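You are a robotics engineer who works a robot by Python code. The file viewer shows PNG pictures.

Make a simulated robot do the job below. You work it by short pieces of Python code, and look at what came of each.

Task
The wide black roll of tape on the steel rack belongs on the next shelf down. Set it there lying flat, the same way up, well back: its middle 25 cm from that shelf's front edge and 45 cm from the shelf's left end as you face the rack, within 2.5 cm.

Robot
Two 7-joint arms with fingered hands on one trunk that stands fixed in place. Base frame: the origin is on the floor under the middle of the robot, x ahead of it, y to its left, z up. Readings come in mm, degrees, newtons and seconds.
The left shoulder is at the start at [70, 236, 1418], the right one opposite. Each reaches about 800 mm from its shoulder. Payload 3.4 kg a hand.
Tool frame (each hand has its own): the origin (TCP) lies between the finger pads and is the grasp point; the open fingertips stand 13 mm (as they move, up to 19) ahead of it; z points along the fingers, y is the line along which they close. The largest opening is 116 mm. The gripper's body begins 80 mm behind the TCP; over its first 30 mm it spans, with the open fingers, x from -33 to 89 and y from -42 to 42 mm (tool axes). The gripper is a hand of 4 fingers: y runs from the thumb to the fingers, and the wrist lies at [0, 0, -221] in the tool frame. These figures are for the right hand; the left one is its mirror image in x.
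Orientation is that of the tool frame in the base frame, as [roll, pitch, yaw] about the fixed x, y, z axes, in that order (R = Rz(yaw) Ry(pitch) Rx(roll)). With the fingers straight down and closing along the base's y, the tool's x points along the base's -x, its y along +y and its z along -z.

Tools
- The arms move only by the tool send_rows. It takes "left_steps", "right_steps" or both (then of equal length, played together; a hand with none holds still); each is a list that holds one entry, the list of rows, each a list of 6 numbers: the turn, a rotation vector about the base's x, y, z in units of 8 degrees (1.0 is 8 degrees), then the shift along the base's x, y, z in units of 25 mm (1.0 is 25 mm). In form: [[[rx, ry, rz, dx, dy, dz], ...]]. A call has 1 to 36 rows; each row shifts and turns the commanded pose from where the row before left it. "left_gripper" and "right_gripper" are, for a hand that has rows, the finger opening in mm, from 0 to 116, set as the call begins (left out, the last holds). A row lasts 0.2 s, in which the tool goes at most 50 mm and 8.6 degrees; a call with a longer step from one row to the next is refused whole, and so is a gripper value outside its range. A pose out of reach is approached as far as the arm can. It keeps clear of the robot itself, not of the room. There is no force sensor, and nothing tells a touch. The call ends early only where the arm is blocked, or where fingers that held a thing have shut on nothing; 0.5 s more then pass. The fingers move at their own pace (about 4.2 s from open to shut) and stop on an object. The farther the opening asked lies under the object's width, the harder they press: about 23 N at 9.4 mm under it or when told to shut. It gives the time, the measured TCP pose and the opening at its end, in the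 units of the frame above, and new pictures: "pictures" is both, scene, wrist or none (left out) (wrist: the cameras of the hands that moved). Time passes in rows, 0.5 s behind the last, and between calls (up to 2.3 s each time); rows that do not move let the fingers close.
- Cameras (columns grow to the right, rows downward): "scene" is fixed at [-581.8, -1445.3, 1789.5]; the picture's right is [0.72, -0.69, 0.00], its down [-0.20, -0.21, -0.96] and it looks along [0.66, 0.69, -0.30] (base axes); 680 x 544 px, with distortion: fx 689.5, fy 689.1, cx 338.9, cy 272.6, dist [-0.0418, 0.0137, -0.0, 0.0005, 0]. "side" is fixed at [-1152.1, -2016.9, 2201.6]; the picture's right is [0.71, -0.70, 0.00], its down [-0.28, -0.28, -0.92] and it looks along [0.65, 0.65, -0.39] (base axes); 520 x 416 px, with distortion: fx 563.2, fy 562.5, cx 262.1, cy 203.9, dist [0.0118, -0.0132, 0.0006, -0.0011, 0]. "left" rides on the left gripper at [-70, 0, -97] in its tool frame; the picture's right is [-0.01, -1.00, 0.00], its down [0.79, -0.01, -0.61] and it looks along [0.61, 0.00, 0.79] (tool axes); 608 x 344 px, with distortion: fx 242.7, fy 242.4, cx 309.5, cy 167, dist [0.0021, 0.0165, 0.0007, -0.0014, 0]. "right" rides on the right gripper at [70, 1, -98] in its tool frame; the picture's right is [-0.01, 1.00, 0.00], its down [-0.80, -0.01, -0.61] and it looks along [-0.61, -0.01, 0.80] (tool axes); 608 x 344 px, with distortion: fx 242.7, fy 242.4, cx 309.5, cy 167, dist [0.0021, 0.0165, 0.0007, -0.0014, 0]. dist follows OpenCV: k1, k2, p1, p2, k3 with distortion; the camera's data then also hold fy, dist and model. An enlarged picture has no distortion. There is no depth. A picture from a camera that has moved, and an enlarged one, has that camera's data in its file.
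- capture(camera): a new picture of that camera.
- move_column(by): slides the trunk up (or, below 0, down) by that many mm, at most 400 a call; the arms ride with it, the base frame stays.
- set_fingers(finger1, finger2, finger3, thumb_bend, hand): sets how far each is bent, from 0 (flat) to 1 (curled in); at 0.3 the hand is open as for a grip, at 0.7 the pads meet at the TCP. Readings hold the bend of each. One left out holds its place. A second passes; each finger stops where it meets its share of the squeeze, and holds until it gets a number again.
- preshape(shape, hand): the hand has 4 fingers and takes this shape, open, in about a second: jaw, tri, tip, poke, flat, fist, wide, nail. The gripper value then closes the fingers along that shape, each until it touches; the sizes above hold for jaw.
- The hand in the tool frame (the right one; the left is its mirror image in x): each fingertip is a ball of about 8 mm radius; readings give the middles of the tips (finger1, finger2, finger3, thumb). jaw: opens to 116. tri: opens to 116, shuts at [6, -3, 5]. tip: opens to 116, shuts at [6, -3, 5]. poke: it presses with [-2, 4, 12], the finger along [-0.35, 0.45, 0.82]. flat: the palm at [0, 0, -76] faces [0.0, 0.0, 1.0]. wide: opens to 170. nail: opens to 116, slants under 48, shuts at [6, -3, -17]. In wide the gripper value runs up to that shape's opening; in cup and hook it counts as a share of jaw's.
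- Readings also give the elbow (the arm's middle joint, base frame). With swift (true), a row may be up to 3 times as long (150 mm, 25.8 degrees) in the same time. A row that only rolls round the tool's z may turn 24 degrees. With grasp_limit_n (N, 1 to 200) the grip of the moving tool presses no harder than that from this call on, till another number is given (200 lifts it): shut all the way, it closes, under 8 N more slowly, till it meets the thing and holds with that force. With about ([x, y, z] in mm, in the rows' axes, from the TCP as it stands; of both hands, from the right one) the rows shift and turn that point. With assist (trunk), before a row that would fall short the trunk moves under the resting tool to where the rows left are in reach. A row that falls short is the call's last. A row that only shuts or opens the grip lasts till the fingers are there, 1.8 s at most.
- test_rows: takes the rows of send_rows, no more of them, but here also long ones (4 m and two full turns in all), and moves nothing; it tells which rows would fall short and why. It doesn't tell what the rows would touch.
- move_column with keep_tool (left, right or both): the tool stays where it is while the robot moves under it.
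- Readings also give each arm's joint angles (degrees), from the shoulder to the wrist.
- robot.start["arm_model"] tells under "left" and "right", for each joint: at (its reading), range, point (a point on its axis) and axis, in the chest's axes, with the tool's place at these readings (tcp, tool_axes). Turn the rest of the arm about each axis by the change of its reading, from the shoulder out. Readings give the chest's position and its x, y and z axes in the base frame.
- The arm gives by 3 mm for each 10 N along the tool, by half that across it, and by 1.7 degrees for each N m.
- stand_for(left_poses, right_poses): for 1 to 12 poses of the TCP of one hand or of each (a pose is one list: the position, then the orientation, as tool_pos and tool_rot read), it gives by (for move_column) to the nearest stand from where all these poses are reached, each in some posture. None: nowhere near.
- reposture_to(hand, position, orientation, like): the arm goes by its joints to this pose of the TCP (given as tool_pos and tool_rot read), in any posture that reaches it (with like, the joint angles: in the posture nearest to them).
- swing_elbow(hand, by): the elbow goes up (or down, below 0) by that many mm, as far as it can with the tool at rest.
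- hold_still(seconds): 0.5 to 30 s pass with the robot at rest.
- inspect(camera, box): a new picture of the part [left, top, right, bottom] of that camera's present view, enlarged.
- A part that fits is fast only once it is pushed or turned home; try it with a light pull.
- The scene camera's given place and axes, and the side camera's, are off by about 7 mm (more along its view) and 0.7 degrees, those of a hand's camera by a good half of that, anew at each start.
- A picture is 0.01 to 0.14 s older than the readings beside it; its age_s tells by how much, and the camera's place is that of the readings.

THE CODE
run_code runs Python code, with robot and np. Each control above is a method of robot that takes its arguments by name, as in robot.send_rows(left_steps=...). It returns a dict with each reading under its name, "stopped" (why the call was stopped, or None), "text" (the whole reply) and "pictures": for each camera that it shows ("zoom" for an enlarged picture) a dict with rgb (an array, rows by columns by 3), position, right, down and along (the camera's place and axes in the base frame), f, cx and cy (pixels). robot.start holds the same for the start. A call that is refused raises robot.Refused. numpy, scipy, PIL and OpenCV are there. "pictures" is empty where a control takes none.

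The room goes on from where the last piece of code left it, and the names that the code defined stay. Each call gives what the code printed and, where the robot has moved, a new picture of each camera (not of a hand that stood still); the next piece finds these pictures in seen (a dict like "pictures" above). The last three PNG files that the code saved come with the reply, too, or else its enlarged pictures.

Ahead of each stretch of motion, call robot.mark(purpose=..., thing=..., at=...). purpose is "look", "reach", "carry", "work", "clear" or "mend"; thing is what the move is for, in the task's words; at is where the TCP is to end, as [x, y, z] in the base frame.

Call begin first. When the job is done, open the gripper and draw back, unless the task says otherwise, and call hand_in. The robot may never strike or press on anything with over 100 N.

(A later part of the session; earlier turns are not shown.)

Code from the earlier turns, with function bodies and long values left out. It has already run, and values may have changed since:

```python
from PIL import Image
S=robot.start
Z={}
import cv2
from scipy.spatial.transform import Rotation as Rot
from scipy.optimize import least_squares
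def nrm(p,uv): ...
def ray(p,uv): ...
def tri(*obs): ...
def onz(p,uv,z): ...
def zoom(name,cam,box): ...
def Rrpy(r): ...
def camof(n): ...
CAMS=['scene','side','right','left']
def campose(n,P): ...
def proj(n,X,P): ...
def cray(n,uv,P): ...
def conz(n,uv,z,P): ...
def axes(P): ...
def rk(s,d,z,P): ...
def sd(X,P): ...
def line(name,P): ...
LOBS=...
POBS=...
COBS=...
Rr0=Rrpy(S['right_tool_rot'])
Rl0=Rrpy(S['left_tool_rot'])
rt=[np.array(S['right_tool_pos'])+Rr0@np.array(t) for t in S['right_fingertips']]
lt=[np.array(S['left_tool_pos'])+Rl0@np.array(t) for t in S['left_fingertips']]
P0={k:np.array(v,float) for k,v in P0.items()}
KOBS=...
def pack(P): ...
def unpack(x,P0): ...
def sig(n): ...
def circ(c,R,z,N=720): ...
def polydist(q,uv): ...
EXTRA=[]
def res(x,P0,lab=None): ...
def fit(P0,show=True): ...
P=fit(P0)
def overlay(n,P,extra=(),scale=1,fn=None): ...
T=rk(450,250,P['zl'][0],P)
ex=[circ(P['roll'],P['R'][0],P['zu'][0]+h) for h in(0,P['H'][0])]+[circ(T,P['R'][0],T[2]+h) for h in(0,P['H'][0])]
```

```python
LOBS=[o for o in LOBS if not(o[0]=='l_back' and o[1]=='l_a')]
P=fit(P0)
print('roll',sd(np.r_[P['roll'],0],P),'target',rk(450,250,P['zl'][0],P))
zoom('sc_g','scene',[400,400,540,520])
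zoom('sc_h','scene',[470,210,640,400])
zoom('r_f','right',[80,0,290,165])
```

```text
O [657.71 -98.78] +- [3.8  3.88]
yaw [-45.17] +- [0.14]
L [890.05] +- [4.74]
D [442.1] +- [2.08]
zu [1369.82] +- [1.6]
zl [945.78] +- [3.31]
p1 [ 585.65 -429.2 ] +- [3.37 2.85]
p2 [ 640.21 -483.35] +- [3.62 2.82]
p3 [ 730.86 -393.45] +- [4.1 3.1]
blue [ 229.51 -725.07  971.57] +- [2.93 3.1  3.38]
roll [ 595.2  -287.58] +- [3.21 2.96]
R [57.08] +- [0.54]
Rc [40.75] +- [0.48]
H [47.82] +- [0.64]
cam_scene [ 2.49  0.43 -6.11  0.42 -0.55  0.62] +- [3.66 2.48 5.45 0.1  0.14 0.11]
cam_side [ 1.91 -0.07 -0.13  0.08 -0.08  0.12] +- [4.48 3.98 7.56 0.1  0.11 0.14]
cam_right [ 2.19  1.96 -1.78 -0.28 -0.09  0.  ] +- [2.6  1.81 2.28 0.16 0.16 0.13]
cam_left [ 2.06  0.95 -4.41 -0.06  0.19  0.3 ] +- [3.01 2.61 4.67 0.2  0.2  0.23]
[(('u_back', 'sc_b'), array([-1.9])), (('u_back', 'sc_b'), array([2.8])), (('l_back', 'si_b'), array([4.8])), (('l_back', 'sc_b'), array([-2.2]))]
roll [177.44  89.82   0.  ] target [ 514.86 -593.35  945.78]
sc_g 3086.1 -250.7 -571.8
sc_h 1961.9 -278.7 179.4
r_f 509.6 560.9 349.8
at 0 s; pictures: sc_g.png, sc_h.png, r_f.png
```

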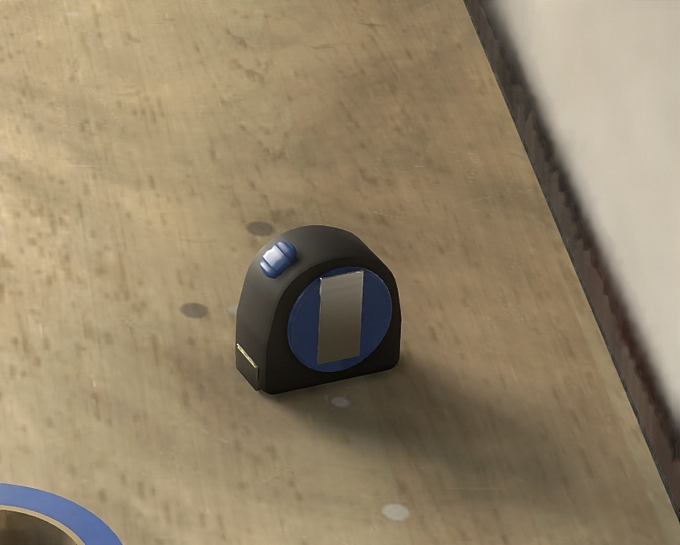

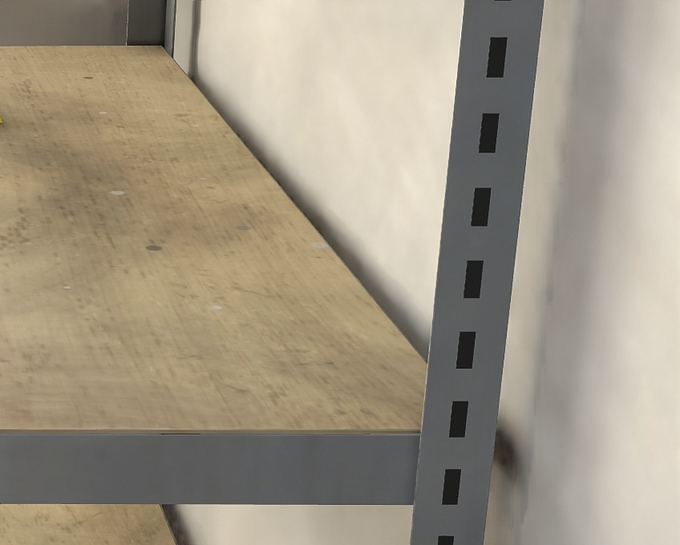

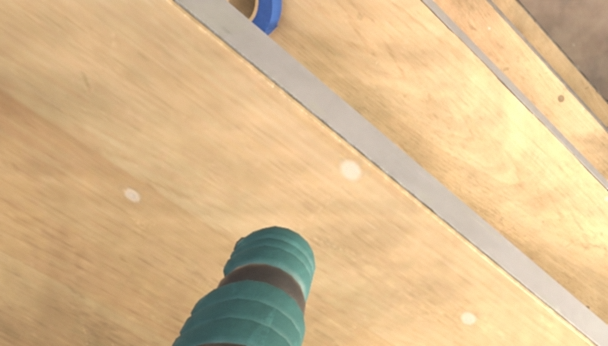

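```python
LOBS=[o for o in LOBS if not(o[0] in('l_back','u_back') and o[1] in('sc_b','si_b'))]
LOBS+=[('u_back','sc_h',[(164,46),(427,370)]),('l_back','sc_h',[(160,505),(176,544)]),('l_back','sc_g',[(464,0),(679,527)]),('u_right','sc_h',[(5,430),(418,431)]),('u_left','sc_h',[(5,46),(160,45.5)]),
 ('u_front','r_f',[(173,0),(590,345)]),('l_front','r_f',[(421,0),(607,190)])]
P=fit(P)
print('roll',sd(np.r_[P['roll'],0],P),'target',rk(450,250,P['zl'][0],P))
zu=P['zu'][0];zl=P['zl'][0]
for uv in[(237,366),(263,393),(400,366)]:print('measure',sd(conz('sc_g',uv,zl,P),P))
print('blue',sd(P['blue'],P))
def ons(n,uv,s,P):
    o,d=cray(n,uv,P);a,b=axes(P);return sd(o+d*(s-sd(o,P)[0])/(d@a),P)
L=P['L'][0]
print('beam bottom',ons('sc_h',(200,504),L+2,P),'top shelf',ons('sc_c',(300,118),L+2,P),'its beam',ons('sc_c',(300,175),L+2,P),'post',ons('sc_c',(29,116),L+4,P),ons('sc_c',(79,116),L+4,P),ons('sc_c',(647,108),L+4,P))
for n,uv in[('r_f',(131,195)),('r_f',(350,169)),('r_f',(468,318)),('r_c',(82,243)),('r_a',(168,291)),('sc_h',(153,248)),('sc_h',(118,193)),('sc_h',(88,78)),('sc_a',(196,502)),('sc_a',(392,353)),('sc_a',(232,439))]:print(n,uv,sd(conz(n,uv,zu,P),P))
```

```text
O [656.62 -99.87] +- [3.67 3.7 ]
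yaw [-45.12] +- [0.14]
L [888.62] +- [4.53]
D [441.18] +- [2.01]
zu [1370.33] +- [1.52]
zl [945.3] +- [3.19]
p1 [ 585.06 -430.  ] +- [3.25 2.74]
p2 [ 639.63 -484.11] +- [3.5  2.73]
p3 [ 730.02 -394.19] +- [3.95 3.  ]
blue [ 230.45 -725.39  971.43] +- [2.86 2.97 3.29]
roll [ 594.51 -288.32] +- [3.09 2.82]
R [57.05] +- [0.53]
Rc [40.72] +- [0.47]
H [47.78] +- [0.64]
cam_scene [ 4.78 -0.97 -6.57  0.37 -0.61  0.49] +- [3.73 2.31 5.42 0.09 0.14 0.09]
cam_side [ 0.36 -0.07  0.29  0.09 -0.05  0.17] +- [4.4  3.94 7.58 0.1  0.11 0.15]
cam_right [ 1.67  2.38 -2.88 -0.19 -0.12  0.02] +- [2.47 1.72 2.21 0.14 0.16 0.12]
cam_left [ 1.89  0.92 -4.74 -0.06  0.21  0.26] +- [2.95 2.59 4.74 0.2  0.2  0.22]
[(('u_front', 'r_f'), array([-2.9]))]
roll [176.99  89.7    0.  ] target [ 514.18 -594.55  945.3 ]
measure [561.49 264.75 945.3 ]
measure [582.97 274.22 945.3 ]
measure [560.36 341.3  945.3 ]
blue [743.36 142.5  971.43]
beam bottom [ 890.62  300.37 1329.16] top shelf [ 890.62  198.23 1794.91] its beam [ 890.62  199.65 1754.32] post [ 892.62   -1.16 1798.59] [ 892.62   35.77 1798.16] [ 892.62  448.39 1798.98]
r_f (131, 195) [ 593.65  116.49 1370.33]
r_f (350, 169) [ 509.27   12.16 1370.33]
r_f (468, 318) [ 397.02   46.12 1370.33]
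r_c (82, 243) [ 594.91  325.37 1370.33]
r_a (168, 291) [ 126.98  349.8  1370.33]
sc_h (153, 248) [ 596.13  326.09 1370.33]
sc_h (118, 193) [ 473.39  322.84 1370.33]
sc_h (88, 78) [ 128.61  351.81 1370.33]
sc_a (196, 502) [ 708.72   92.07 1370.33]
sc_a (392, 353) [ 398.58  237.65 1370.33]
sc_a (232, 439) [ 593.71  115.97 1370.33]
at 0 s; pictures: none, as the robot has not moved
```

```python
def Rtool(tilt,az):
    return (Rot.from_euler('z',az,degrees=True)*Rot.from_euler('y',-tilt,degrees=True)).as_matrix()@np.diag([-1.,1,-1])
def torows(p0,R0,poses):
    rows=[];p=np.array(p0,float);R=R0
    for q,Q in poses:
        rows.append(list(np.degrees(Rot.from_matrix(Q@R.T).as_rotvec())/8)+list((q-p)/25));p=q;R=Q
    return [[float(v) for v in r] for r in rows]
def ease(t): return (1-np.cos(np.pi*t))/2
def bez(C,t):
    C=[np.array(c,float) for c in C]
    while len(C)>1:C=[a+(b-a)*t for a,b in zip(C,C[1:])]
    return C[0]
def slerp(R0,R1,t): return Rot.from_rotvec(Rot.from_matrix(R1@R0.T).as_rotvec()*t).as_matrix()@R0
def path(C,R0,R1,N,r0=0,r1=1):
    tt=np.linspace(0,1,400);X=np.array([bez(C,t) for t in tt]);s=np.r_[0,np.cumsum(np.linalg.norm(np.diff(X,axis=0),axis=1))];s/=s[-1]
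    out=[]
    for i in range(1,N+1):
        u=ease(i/N);out.append((bez(C,np.interp(u,s,tt)),slerp(R0,R1,ease(np.clip((i/N-r0)/(r1-r0),0,1)))))
    return out
def show(poses):
    for p,R in poses:
        print('tcp',sd(p,P).round(0),'wrist',sd(p+R@[0,0,-221],P).round(0),'cam',sd(p+R@[89,0,-80],P).round(0),'tips',sd(p+R@[-19,103,-6],P).round(0),sd(p+R@[-19,-103,-6],P).round(0))
Rg=Rtool(30,-15);zg=Rg[:,2]
G=np.r_[P['roll'],zu+29]
PG=G-75*zg
p0=np.array(S['right_tool_pos'])
po1=path([p0,p0+[90,45,-35],PG-45*zg+[-25,0,0],PG],Rr0,Rg,14,0,.9)
show(po1)
rows1=torows(p0,Rr0,po1)
print(robot.test_rows(right_steps=[rows1])['text'])
Rw=Rtool(30,-22);W=rk(320,-95,G[2]+35,P)
Rp=Rtool(30,-42);Tp=rk(450,250,G[2]-25,P)
t=robot.test_rows(right_steps=[torows(p0,Rr0,po1+[(G,Rg),(G+[0,0,35],Rg),(W,Rw),(Tp+[0,0,40],Rp),(Tp,Rp),(Tp-75*Rp[:,2],Rp),(rk(450,-80,Tp[2]+90,P),Rp)])])
print(t)
```

```text
tcp [ 438.  -88. 1562.] wrist [ 440.  -89. 1783.] cam [ 501. -151. 1641.] tips [ 352. -147. 1568.] [ 498.   -2. 1569.]
tcp [ 428.  -84. 1559.] wrist [ 433.  -90. 1780.] cam [ 492. -150. 1636.] tips [ 341. -143. 1565.] [ 489.    1. 1566.]
tcp [ 412.  -78. 1553.] wrist [ 421.  -91. 1774.] cam [ 476. -147. 1627.] tips [ 324. -135. 1560.] [ 474.    6. 1561.]
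tcp [ 390.  -69. 1546.] wrist [ 406.  -91. 1766.] cam [ 455. -143. 1615.] tips [ 301. -124. 1553.] [ 455.   13. 1556.]
tcp [ 365.  -57. 1538.] wrist [ 388.  -89. 1756.] cam [ 430. -136. 1601.] tips [ 275. -110. 1546.] [ 433.   23. 1549.]
tcp [ 337.  -43. 1530.] wrist [ 367.  -87. 1744.] cam [ 402. -126. 1586.] tips [ 246.  -93. 1538.] [ 408.   34. 1542.]
tcp [ 309.  -27. 1520.] wrist [ 346.  -83. 1731.] cam [ 373. -115. 1570.] tips [ 216.  -75. 1530.] [ 382.   47. 1534.]
tcp [ 281.  -10. 1511.] wrist [ 324.  -77. 1717.] cam [ 344. -102. 1553.] tips [ 187.  -55. 1522.] [ 357.   61. 1525.]
tcp [ 255.    7. 1501.] wrist [ 303.  -71. 1702.] cam [ 317.  -89. 1537.] tips [ 161.  -36. 1513.] [ 333.   75. 1516.]
tcp [ 233.   23. 1491.] wrist [ 285.  -63. 1688.] cam [ 294.  -75. 1522.] tips [ 138.  -19. 1505.] [ 313.   89. 1506.]
tcp [ 216.   37. 1482.] wrist [ 270.  -55. 1675.] cam [ 275.  -63. 1509.] tips [ 120.   -4. 1496.] [ 297.  102. 1496.]
tcp [ 204.   48. 1473.] wrist [ 259.  -47. 1665.] cam [ 263.  -53. 1498.] tips [ 108.    8. 1488.] [ 286.  112. 1488.]
tcp [ 198.   55. 1467.] wrist [ 253.  -41. 1658.] cam [ 256.  -46. 1491.] tips [ 102.   15. 1481.] [ 280.  118. 1481.]
tcp [ 196.   57. 1464.] wrist [ 251.  -38. 1656.] cam [ 255.  -44. 1489.] tips [ 100.   17. 1479.] [ 278.  121. 1479.]
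every row is in reach
right fingertips at the last pose, as now bent (base frame): [[560.0, -210.0, 1452.0], [591.0, -218.0, 1471.0], [557.0, -346.0, 1471.0], [526.0, -337.0, 1452.0]]
{'stopped': None, 'text': 'every row is in reach\nright fingertips at the last pose, as now bent (base frame): [[313.0, -301.0, 1452.0], [337.0, -323.0, 1471.0], [249.0, -421.0, 1471.0], [224.0, -399.0, 1452.0]]', 'every row is in reach': '', 'right fingertips at the last pose, as now bent (base frame)': [[313.0, -301.0, 1452.0], [337.0, -323.0, 1471.0], [249.0, -421.0, 1471.0], [224.0, -399.0, 1452.0]], 'pictures': {}}
at 0 s; pictures: scene, side
```

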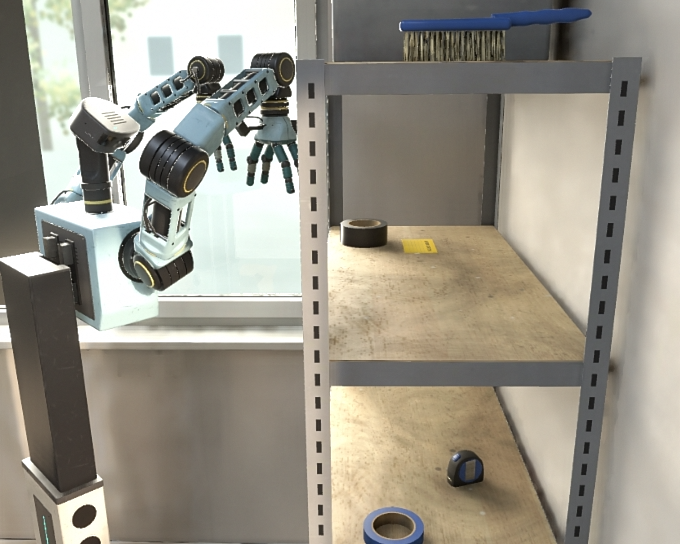

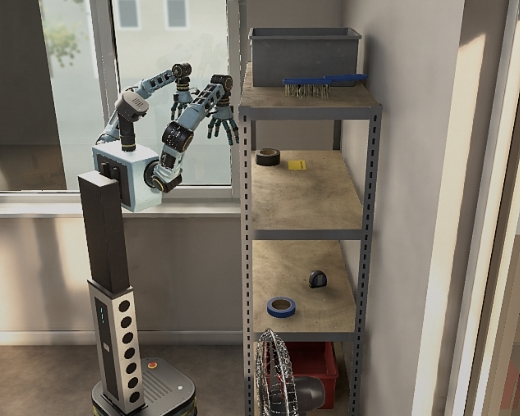

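```python
robot.mark(purpose="reach",thing="wide black roll of tape",at=[float(v) for v in G])
r=robot.preshape(shape='wide',hand='right')
print(r['right_width'],r['right_fingertips'],r['stopped'])
r=robot.send_rows(right_steps=[rows1],pictures='both')
print(r['text'])
r1=r
```

```text
168.0 [[19.8, 92.3, -12.1], [-19.4, 92.4, -11.7], [-19.3, -92.1, -12.4], [19.3, -94.4, -13.6]] None
time_s: 4.9
left_tool_pos: [347.9, -6.0, 1565.3]
left_tool_rot: [179.9, -0.1, -180.0]
left_width: 115.9
left_shape: jaw
left_bend: [0.3, 0.3, 0.3, 0.3]
left_fingertips: [[-19.0, 65.7, 4.5], [18.7, 66.3, 4.9], [19.0, -66.1, 4.7], [-18.2, -65.6, 4.9]]
left_joint angles: [143.2, 6.4, -89.9, 64.5, -41.4, 115.1, -20.4]
left_elbow: [235.7, 237.5, 1639.1]
right_tool_pos: [555.4, -277.0, 1466.0]
right_tool_rot: [-180.0, 29.8, 165.0]
right_width: 167.9
right_shape: wide
right_bend: [0.0, 0.0, 0.0, 0.0]
right_fingertips: [[19.8, 92.3, -12.1], [-19.4, 92.4, -11.7], [-19.3, -92.1, -12.4], [19.3, -94.5, -14.6]]
right_joint angles: [-26.8, 139.0, 47.3, 91.0, -70.2, 77.2, 141.0]
right_elbow: [188.7, -400.5, 1606.4]
right joints allow a turn about the tool's z of: [30.0, -310.0]
trunk travel left (down, up): [-925.0, 15.0]
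chest position: [2.8, -1.6, 1418.2]
chest axes: [[1.0, 0.0, -0.0024], [0.0, 1.0, 0.001], [0.0024, -0.001, 1.0]]
at 5 s; pictures: scene, right, side
```

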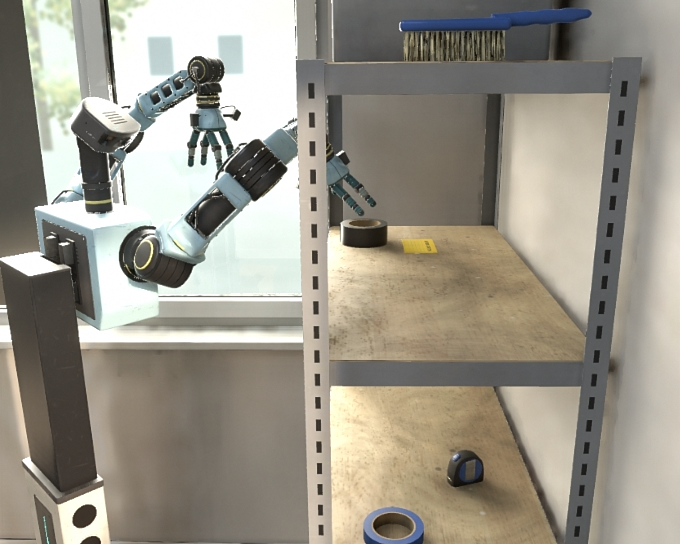

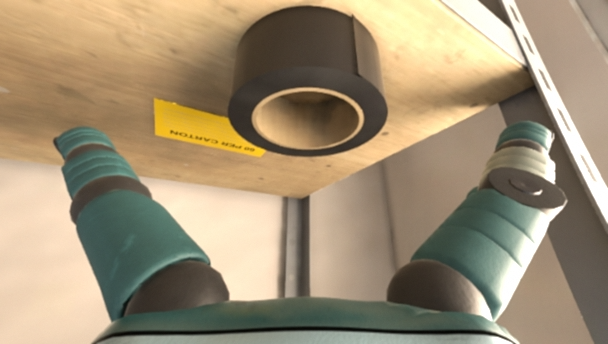

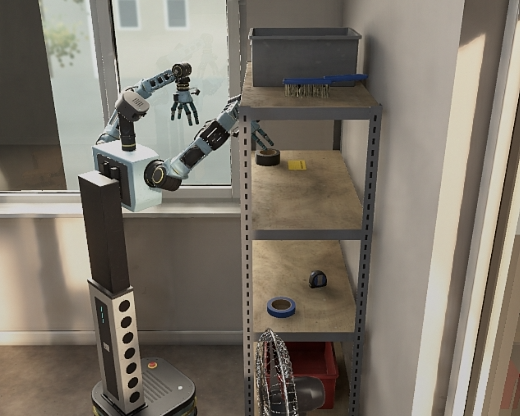

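```python
Z['r_1']=seen['right']
zoom('r_g','right',[170,0,450,165])
ex=[circ(P['roll'],P['R'][0],P['zu'][0]+h) for h in(0,P['H'][0])]
overlay('r_1',P,ex,2)
zoom('sc_i','scene',[310,140,450,260])
print(PG)
```

```text
r_g 509.4 302.2 349.8
sc_i 3123.8 153.2 602.4
[ 558.29 -278.62 1464.28]
at 5 s; pictures: r_g.png, ov_r_1.png, sc_i.png
```

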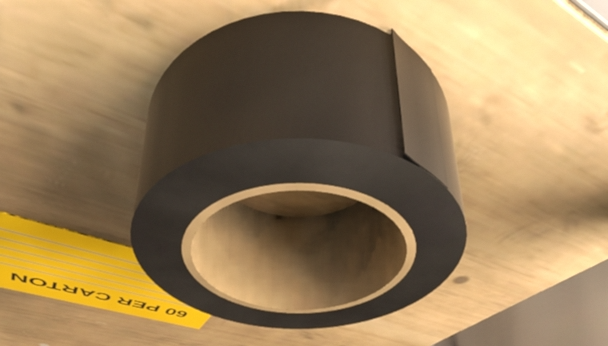

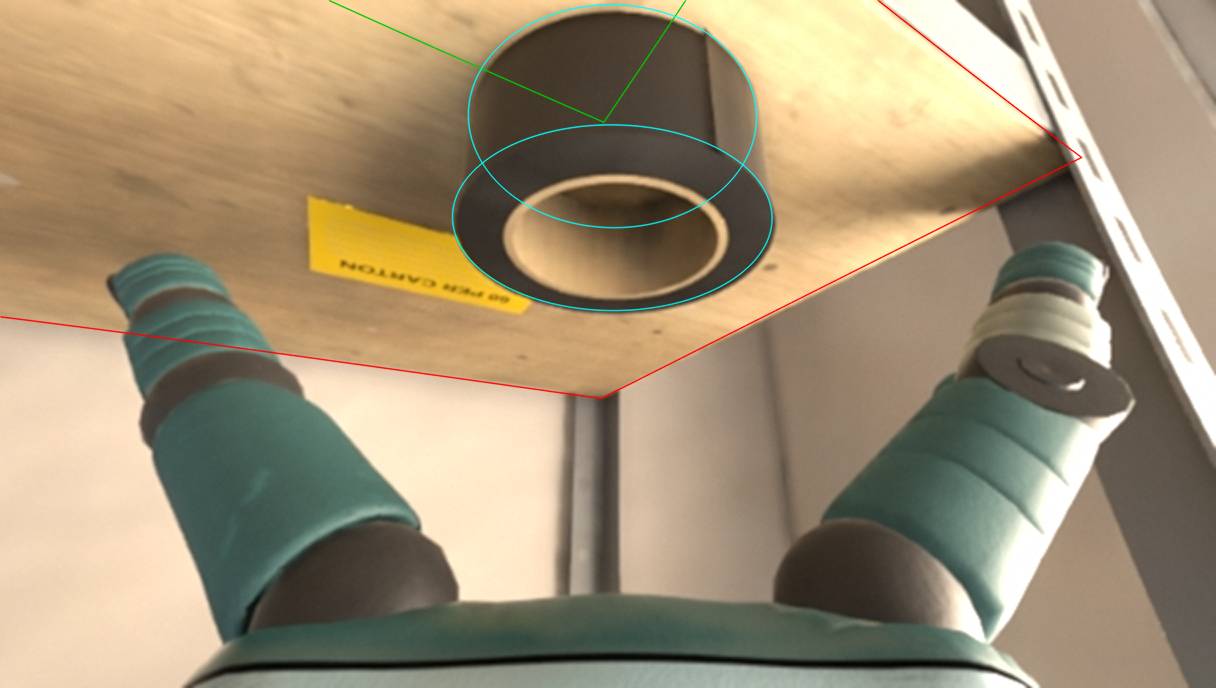

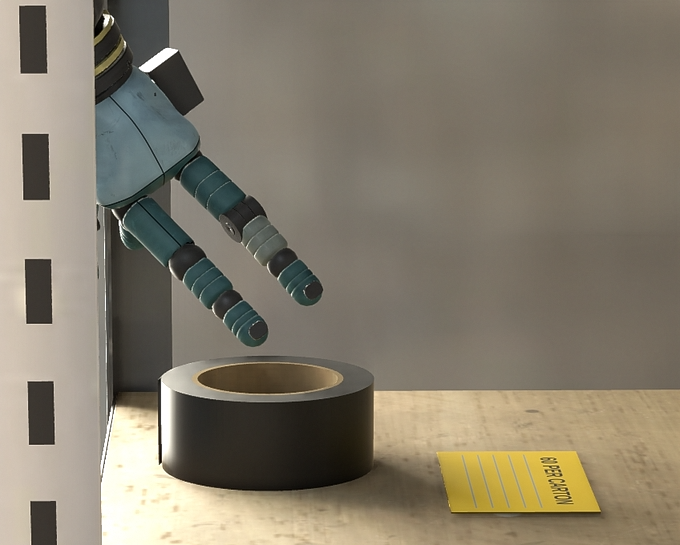

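```python
COBS+=[('t','R','r_g',[(131,232),(467,232),(300,138),(300,328)]),('b','R','r_g',[(300,11.5),(200,38),(380,27)]),('t','Rc','r_g',[(181,247),(417,247),(300,183),(300,313)])]
LOBS+=[('u_left','r_g',[(434,345),(607,256)]),('u_left','r_1',[(303,197.5),(498,103)]),('u_back','r_1',[(0,158),(280,195)]),('u_front','r_1',[(440,0),(525,67)])]
POBS[0][2].append(('r_1',(153.7,98.5)));POBS[1][2].append(('r_1',(155,134.5)));POBS[2][2].append(('r_g',(201,329)))
R1=Rrpy(r1['right_tool_rot']);t1=[np.array(r1['right_tool_pos'])+R1@np.array(t) for t in r1['right_fingertips']]
print(proj('sc_i',np.array(t1),P))
KOBS+=[('sc_i',t1[2],(306,289),3),('sc_i',t1[3],(251,330),3)]
P=fit(P)
print('roll',sd(np.r_[P['roll'],0],P),'target',rk(450,250,P['zl'][0],P))
```

```text
[[ 82.48 273.82]
 [136.56 233.72]
 [306.94 287.39]
 [250.21 329.08]]
O [656.74 -98.35] +- [2.11 1.97]
yaw [-45.07] +- [0.11]
L [890.86] +- [3.35]
D [440.74] +- [1.4]
zu [1370.98] +- [0.96]
zl [947.33] +- [2.28]
p1 [ 583.58 -430.72] +- [1.5  1.49]
p2 [ 638.01 -484.6 ] +- [1.66 1.52]
p3 [ 729.15 -394.42] +- [1.91 1.47]
blue [ 229.73 -725.84  973.18] +- [2.37 2.62 2.56]
roll [ 594.22 -288.08] +- [1.35 1.37]
R [57.27] +- [0.34]
Rc [40.96] +- [0.28]
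H [47.86] +- [0.43]
cam_scene [ 6.42  0.25 -4.91  0.44 -0.68  0.48] +- [3.47 2.26 4.21 0.08 0.13 0.08]
cam_side [ 0.64  0.74  3.04  0.12 -0.06  0.15] +- [4.37 3.94 6.   0.1  0.11 0.14]
cam_right [-0.36 -0.01 -3.73 -0.44  0.12 -0.  ] +- [1.59 0.88 0.88 0.1  0.08 0.1 ]
cam_left [ 1.83  1.39 -4.86 -0.11  0.27  0.3 ] +- [2.92 2.67 4.84 0.2  0.2  0.2 ]
[(('u_back', 'sc_a'), array([-1.6])), (('u_front', 'r_f'), array([-3.])), (('u_left', 'r_g'), array([1.8])), ('right', array([-0.1, -0. , -0.8, -1.8,  0.5, -0. ]))]
roll [178.25  90.19   0.  ] target [ 514.68 -593.14  947.33]
at 5 s; pictures: none, as the robot has not moved
```

```python
c=robot.capture(camera='right')
print(c['text']);print(c['pictures']['right']['position'],Z['r_1']['position'],r1['pictures']['right']['position'],Z['r_g']['position'])
print(np.array(r1['right_tool_pos'])+R1@[70,1,-98], p0+Rr0@[70,1,-98], S['pictures']['right']['position'])
```

```text
taken
[ 447.7 -246.9 1515.8] [ 447.7 -246.9 1515.8] [ 447.7 -246.9 1515.8] [ 447.7 -246.9 1515.8]
[ 449.94 -247.71 1516.25] [ 210.83 -347.5  1661.48] [ 209.3 -347.9 1661.5]
at 5 s; pictures: none, as the robot has not moved
```

```python
zu=P['zu'][0];zl=P['zl'][0]
G=np.r_[P['roll'],zu+29.5]
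def cur(r): return np.array(r['right_tool_pos']),Rrpy(r['right_tool_rot'])
def brief(r):
    print({k:r[k] for k in r if k.startswith('right') or k in('stopped','time_s','chest position')})
p,R=cur(r1)
po=path([p,G],Rg,Rg,7)
r2=robot.send_rows(right_steps=[torows(p,Rg,po)],right_gripper=140,pictures='both')
brief(r2);print(G)
zoom('sc_j','scene',[310,160,430,270])
```

```text
{'stopped': None, 'time_s': 6.7, 'right_tool_pos': [594.8, -288.0, 1401.2], 'right_tool_rot': [-180.0, 29.8, 165.0], 'right_width': 142.1, 'right_shape': 'wide', 'right_bend': [0.18, 0.18, 0.18, 0.32], 'right_fingertips': [[19.3, 77.9, -2.6], [-18.6, 77.6, -3.1], [-18.8, -78.2, -3.0], [19.0, -77.3, -2.8]], 'right_joint angles': [-37.2, 138.0, 47.9, 89.5, -77.0, 70.4, 142.3], 'right_elbow': [219.0, -400.3, 1581.7], "right joints allow a turn about the tool's z of": [30.0, -310.0], 'chest position': [3.3, -1.5, 1417.6]}
[ 594.22 -288.08 1400.48]
sc_j 3409.3 185.8 558.2
at 7 s; pictures: scene, right, side, sc_j.png
```

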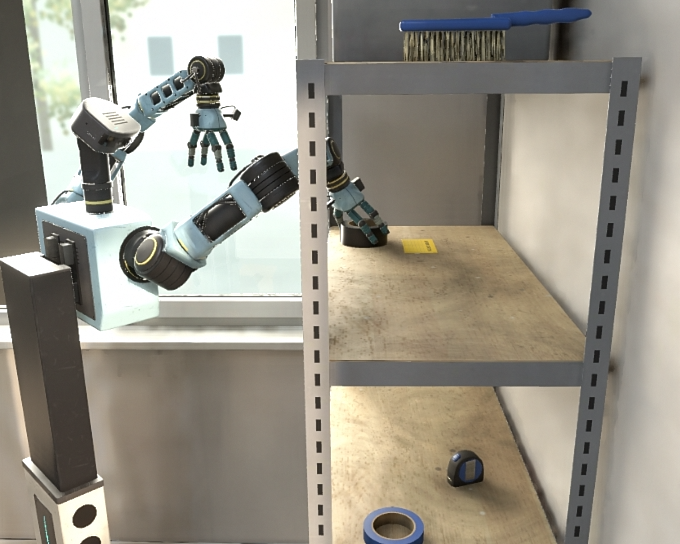

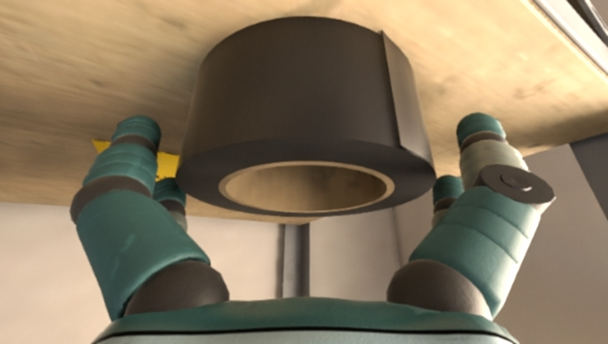

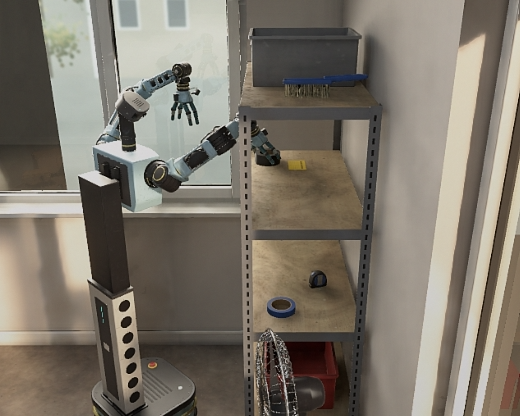

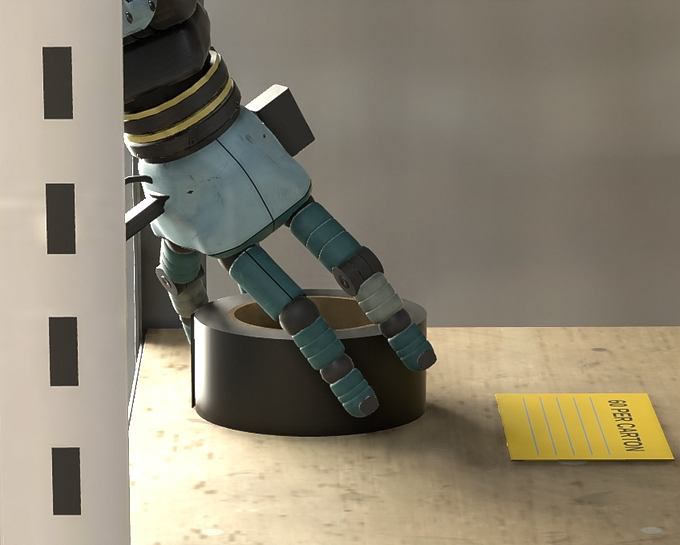

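```python
Z['r_2']=seen['right']
r3=robot.send_rows(right_steps=[[[0,0,0,0,0,0]]],right_gripper=92,pictures='both')
brief(r3)
zoom('sc_k','scene',[310,160,430,270])
```

```text
{'stopped': None, 'time_s': 8.1, 'right_tool_pos': [594.9, -287.4, 1403.2], 'right_tool_rot': [-179.9, 30.3, 164.9], 'right_width': 111.7, 'right_shape': 'wide', 'right_bend': [0.34, 0.32, 0.32, 0.32], 'right_fingertips': [[18.2, 61.3, 5.9], [-19.0, 62.6, 5.5], [-18.7, -63.2, 5.3], [18.8, -59.0, 6.3]], 'right_joint angles': [-37.1, 137.9, 47.9, 89.8, -77.5, 70.1, 142.6], 'right_elbow': [216.4, -403.9, 1580.1], "right joints allow a turn about the tool's z of": [30.0, -310.0], 'chest position': [2.5, -1.3, 1416.8]}
sc_k 3409.3 185.8 558.2
at 8 s; pictures: scene, right, side, sc_k.png
```

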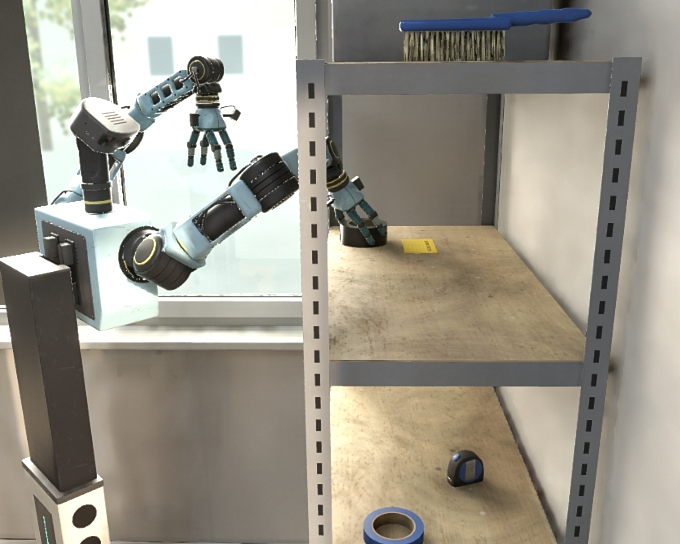

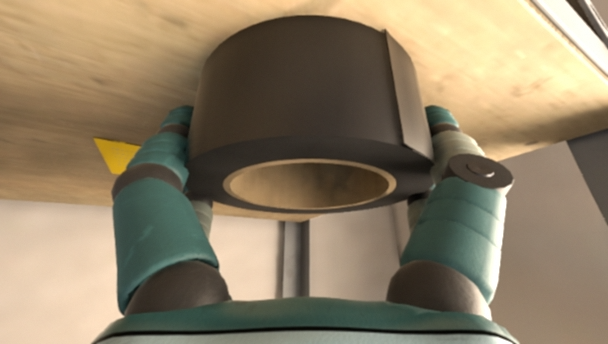

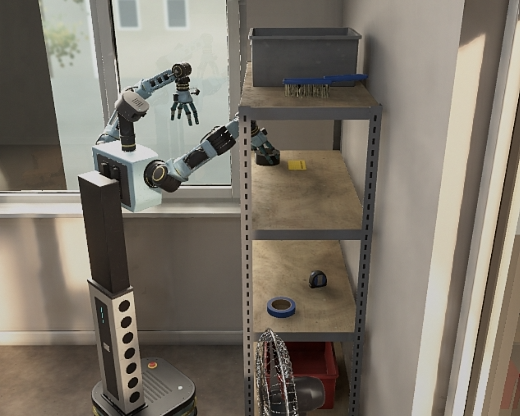

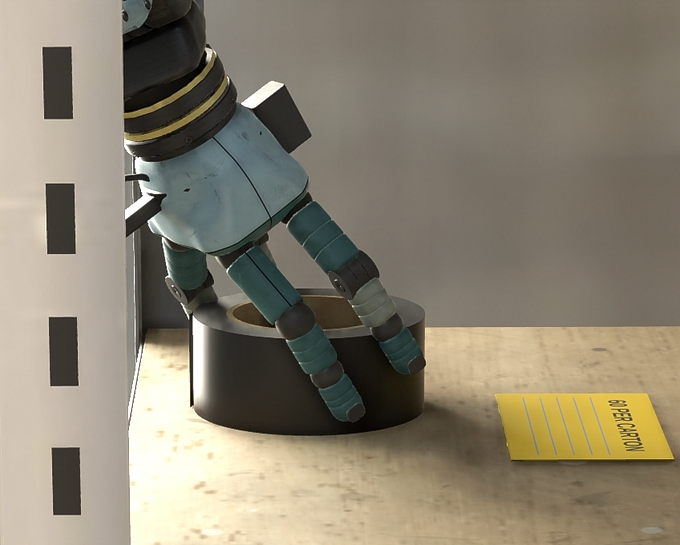

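```python
Z['r_3']=seen['right']
Tp=rk(450,250,zl+30,P)
robot.mark(purpose="carry",thing="wide black roll of tape",at=[float(v) for v in Tp])
U=G+[-18,2,32]
po=path([G,G+[0,0,22],U],Rg,Rg,5)
r4=robot.send_rows(right_steps=[torows(G,Rg,po)],pictures='both')
brief(r4)
zoom('sc_l','scene',[310,160,430,270])
```

```text
{'stopped': None, 'time_s': 9.6, 'right_tool_pos': [576.5, -284.2, 1430.5], 'right_tool_rot': [-179.9, 29.8, 165.0], 'right_width': 111.7, 'right_shape': 'wide', 'right_bend': [0.34, 0.33, 0.33, 0.32], 'right_fingertips': [[18.2, 61.3, 5.9], [-19.1, 62.3, 5.4], [-18.6, -62.2, 6.1], [20.1, -60.1, 6.8]], 'right_joint angles': [-32.8, 137.3, 48.5, 90.9, -74.9, 74.1, 141.8], 'right_elbow': [202.1, -405.2, 1588.4], "right joints allow a turn about the tool's z of": [30.0, -310.0], 'chest position': [4.6, -2.2, 1417.4]}
sc_l 3409.3 185.8 558.2
at 10 s; pictures: scene, right, side, sc_l.png
```

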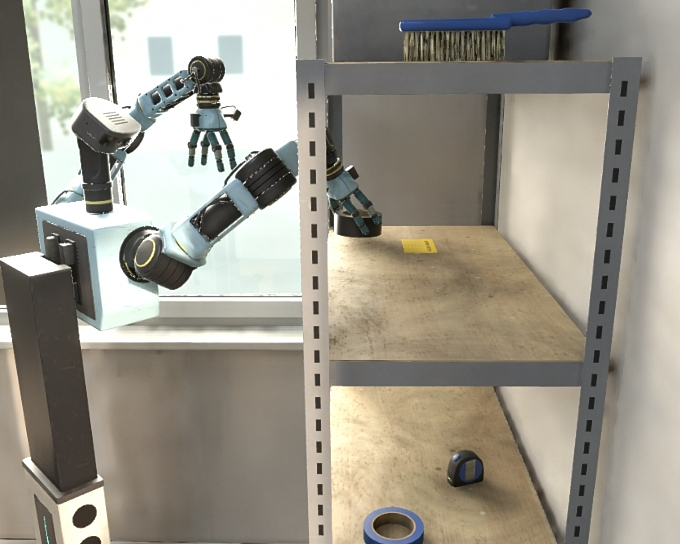

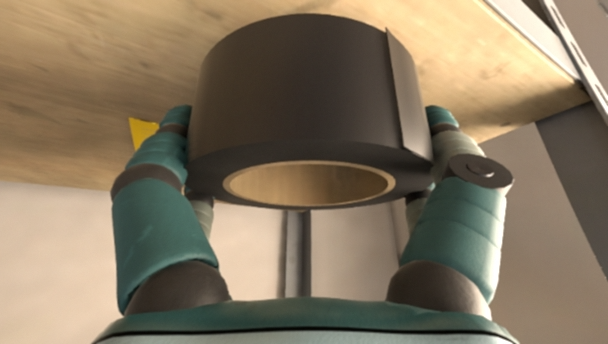

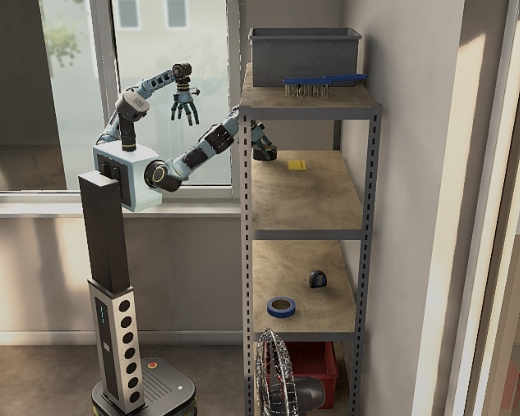

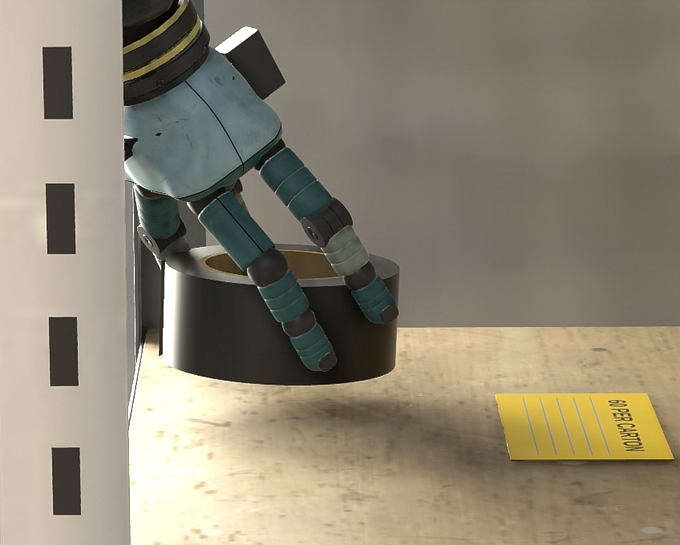

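```python
Z['r_4']=seen['right']
zoom('r_h','right',[130,0,490,220])
Rw=Rtool(30,-22);W=rk(330,-95,U[2]+3,P)
po2=path([U,U+[-60,8,5],W],Rg,Rw,12)
rows2=torows(U,Rg,po2)
print(W,robot.test_rows(right_steps=[rows2])['text'])
Rp=Rtool(30,-42);Tq=rk(450,250,W[2]-59,P)
po3=path([W,Tq+[0,0,25]],Rw,Rp,14)
print(robot.test_rows(right_steps=[torows(U,Rg,po2+po3+[(Tq,Rp)])])['text'])
```

```text
r_h 381.7 302.2 262.1
[ 356.01 -264.13 1435.48] every row is in reach
right fingertips at the last pose, as now bent (base frame): [[367.0, -202.0, 1421.0], [398.0, -214.0, 1440.0], [352.0, -329.0, 1440.0], [321.0, -314.0, 1420.0]]
every row is in reach
right fingertips at the last pose, as now bent (base frame): [[547.0, -539.0, 1362.0], [572.0, -560.0, 1381.0], [489.0, -652.0, 1381.0], [465.0, -628.0, 1361.0]]
at 10 s; pictures: scene, side, r_h.png
```

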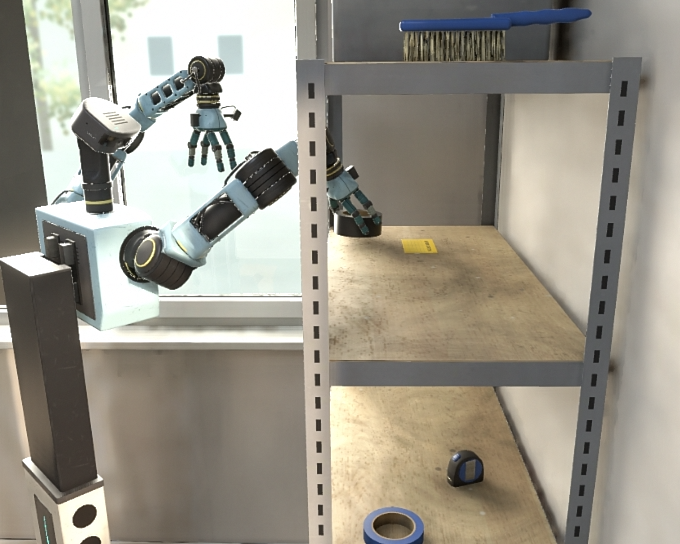

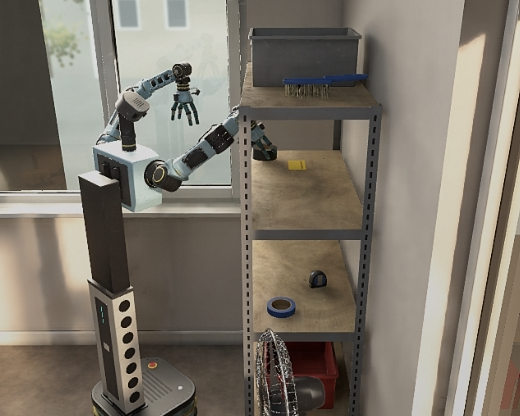

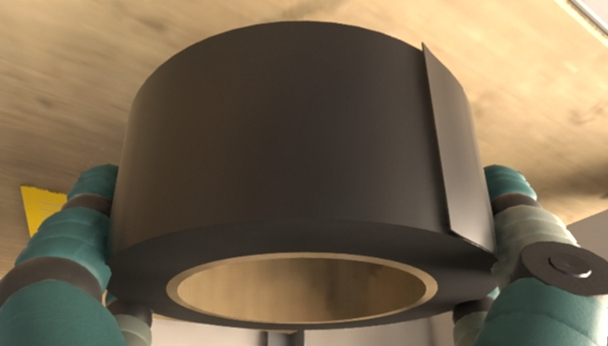

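```python
r5=robot.send_rows(right_steps=[rows2],pictures='both')
brief(r5)
print('tcp',sd(r5['right_tool_pos'],P),'elbow',sd(r5['right_elbow'],P),'left',sd(r5['left_tool_pos'],P))
zoom('r_i','right',[130,0,490,220])
zoom('sc_m','scene',[180,120,380,290])
```

```text
{'stopped': None, 'time_s': 12.6, 'right_tool_pos': [358.1, -263.4, 1436.6], 'right_tool_rot': [179.7, 29.8, 158.1], 'right_width': 111.7, 'right_shape': 'wide', 'right_bend': [0.34, 0.32, 0.33, 0.32], 'right_fingertips': [[18.2, 61.3, 5.9], [-19.1, 62.3, 5.4], [-18.6, -62.2, 6.1], [18.9, -60.0, 5.6]], 'right_joint angles': [-2.9, 115.6, 50.0, 134.4, -68.6, 94.9, 169.6], 'right_elbow': [95.7, -473.9, 1556.6], "right joints allow a turn about the tool's z of": [0.0, -340.0], 'chest position': [2.4, -2.1, 1419.0]}
tcp [ 328.    -94.04 1436.6 ] elbow [ 662.44 -130.3  1556.6 ] left [ 151.68 -282.   1565.3 ]
r_i 381.7 302.2 262.1
sc_m 2200.9 529.0 489.5
at 13 s; pictures: scene, right, side, r_i.png, sc_m.png
```

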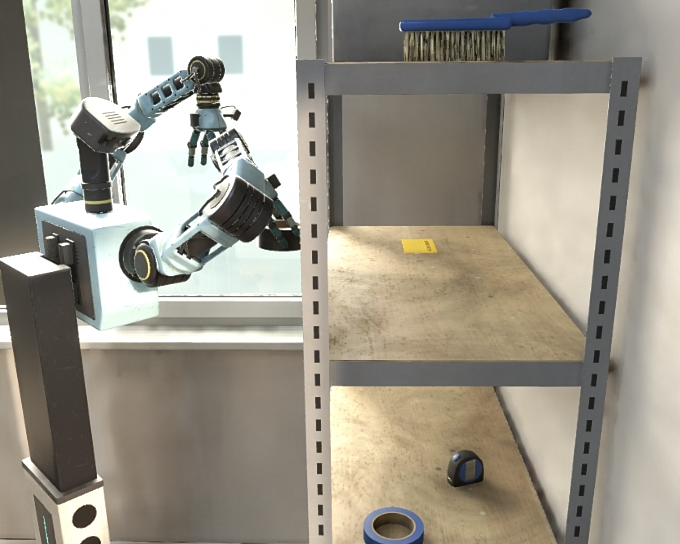

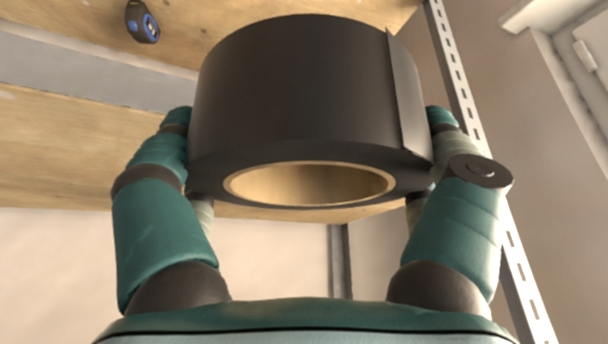

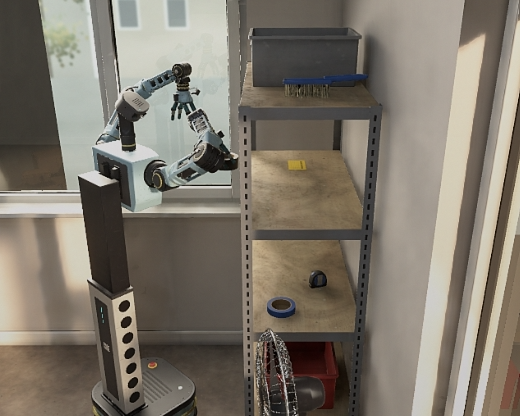

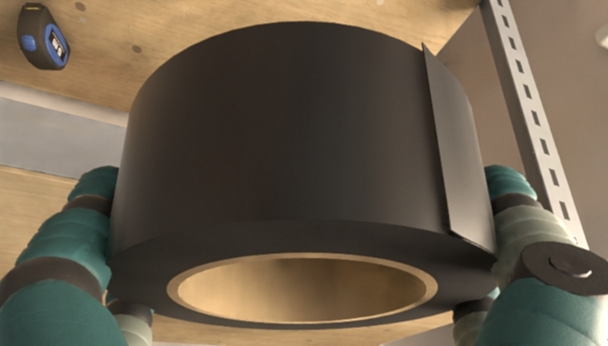

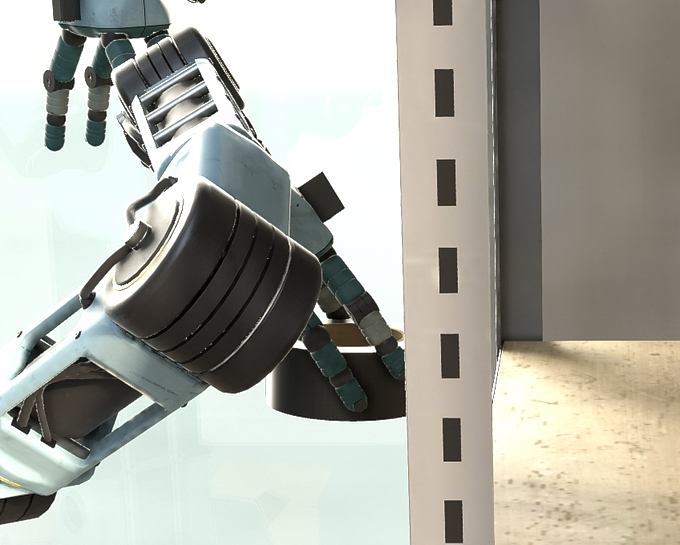

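```python
Z['r_5']=seen['right']
zoom('r_j','right',[90,0,290,110]);zoom('r_k','right',[330,0,470,80])
r6=robot.move_column(by=-400)
brief(r6)
print('tcp',sd(r6['right_tool_pos'],P),'elbow',sd(r6['right_elbow'],P))
```

```text
r_j 750.7 667.6 517.5
r_k 1050.5 -86.8 721.5
{'stopped': None, 'time_s': 18.4, 'right_tool_pos': [357.3, -264.0, 1035.8], 'right_tool_rot': [179.7, 29.8, 158.1], 'right_width': 111.8, 'right_shape': 'wide', 'right_bend': [0.34, 0.32, 0.33, 0.32], 'right_fingertips': [[18.2, 61.3, 5.9], [-19.1, 62.3, 5.4], [-18.6, -62.2, 6.1], [18.9, -60.0, 5.6]], 'right_joint angles': [-3.4, 115.4, 50.7, 134.2, -68.7, 95.2, 169.6], 'right_elbow': [94.1, -474.5, 1156.1], 'chest position': [1.3, -2.0, 1018.2]}
tcp [ 328.99  -94.18 1035.8 ] elbow [ 664.   -131.01 1156.1 ]
at 18 s; pictures: scene, right, left, side, r_j.png, r_k.png
```

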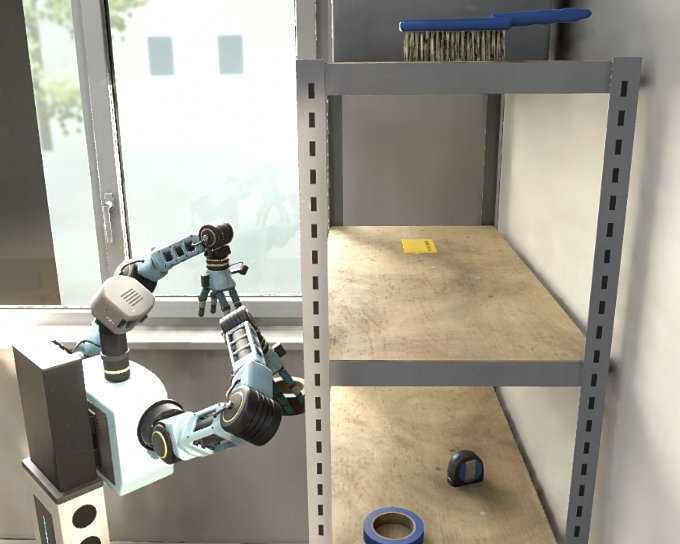

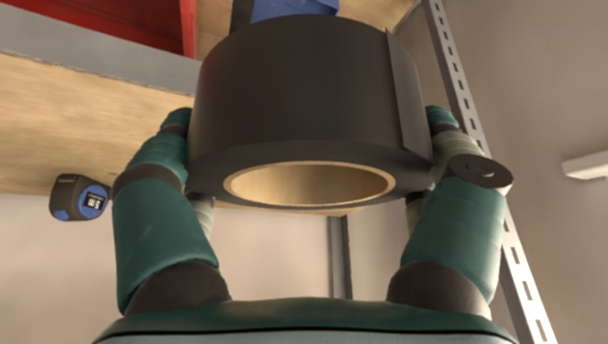

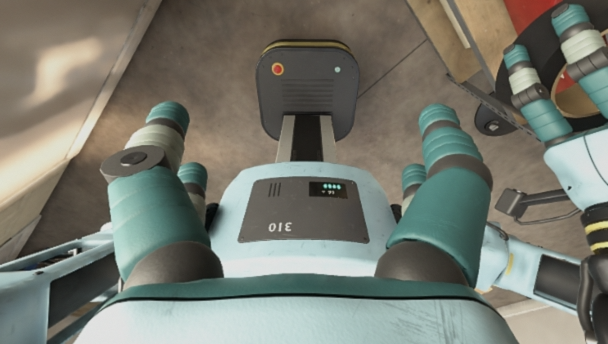

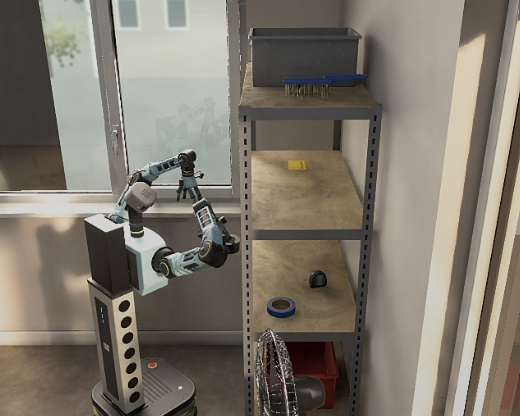

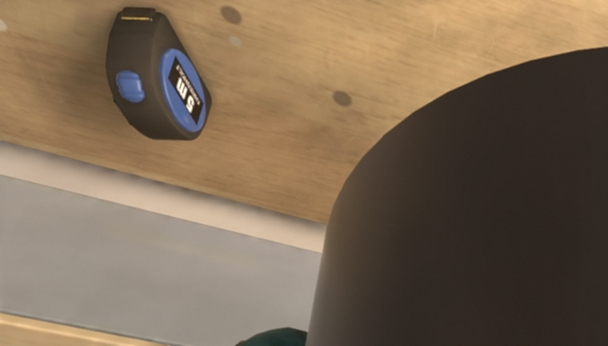

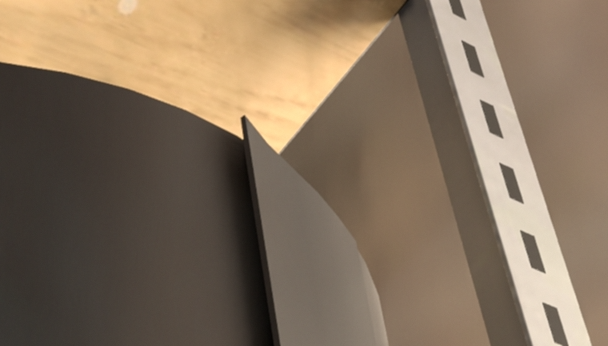

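```python
Z['r_6']=seen['right'];Z['l_6']=seen['left']
zoom('r_l','right',[0,0,220,130]);zoom('r_m','right',[130,0,490,220])
for n,uv in[('r_j',(231,15)),('sc_g',(194,311)),('r_j',(342,98)),('sc_g',(260,228)),('r_k',(280,154)),('r_k',(398,13)),('r_j',(0,140)),('r_j',(325,226)),('r_k',(127,5)),('r_d',(127,79))]:print(n,uv,sd(conz(n,uv,zl,P),P))
def ring(c,tilt,R,h,N=360):
    t=np.linspace(0,2*np.pi,N+1);X=np.stack([R*np.cos(t),R*np.sin(t),np.full(N+1,h)],1)
    return X@Rot.from_rotvec(np.radians([tilt[0],tilt[1],0])).as_matrix().T+c
RR,RC,HH=P['R'][0],P['Rc'][0],P['H'][0]
def fitroll(obs,c0):
    def f(x):
        r=[]
        for n,R,h,pts in obs:
            q=proj(n,ring(x[:3],x[3:],R,h),P);r+=[polydist(q,np.array(uv,float)) for uv in pts]
        return np.array(r)
    so=least_squares(f,np.r_[c0,0,0]);return so.x,so.fun
obs=[('r_m',RR,-HH/2,[(300,21),(200,42),(140,89),(400,38),(465,90)]),('r_m',RR,HH/2,[(300,219),(300,329),(108,290),(496,268)]),('r_m',RC,HH/2,[(166,289),(439,287),(300,252),(300,323)])]
x,f=fitroll(obs,np.array(r6['right_tool_pos'])-[0,0,6]);print(x,f)
p6,R6=cur(r6);print('offset',x[:3]-p6,'tool',R6.T@(x[:3]-p6))
overlay('r_m',P,[ring(x[:3],x[3:],RR,-HH/2),ring(x[:3],x[3:],RR,HH/2),ring(x[:3],x[3:],RC,HH/2)],2)
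```

```text
r_l 643.0 813.5 440.1
r_m 381.7 302.2 262.1
r_j (231, 15) [513.06 251.26 947.33]
sc_g (194, 311) [518.09 249.42 947.33]
r_j (342, 98) [438.82 291.91 947.33]
sc_g (260, 228) [442.58 290.74 947.33]
r_k (280, 154) [ -4.01 122.42 947.33]
r_k (398, 13) [ -3.46  33.64 947.33]
r_j (0, 140) [701.4  443.04 947.33]
r_j (325, 226) [450.75 445.5  947.33]
r_k (127, 5) [127.69  83.77 947.33]
r_d (127, 79) [129.45  81.53 947.33]
[ 358.46 -263.36 1028.71    2.38    2.05] [-0.31 -1.28  0.41  1.63  0.06  0.61 -0.55  1.73 -3.01 -0.78  2.2   0.85  0.03]
offset [ 1.16  0.64 -7.09] tool [2.8  0.99 6.57]
at 18 s; pictures: r_l.png, r_m.png, ov_r_m.png
```

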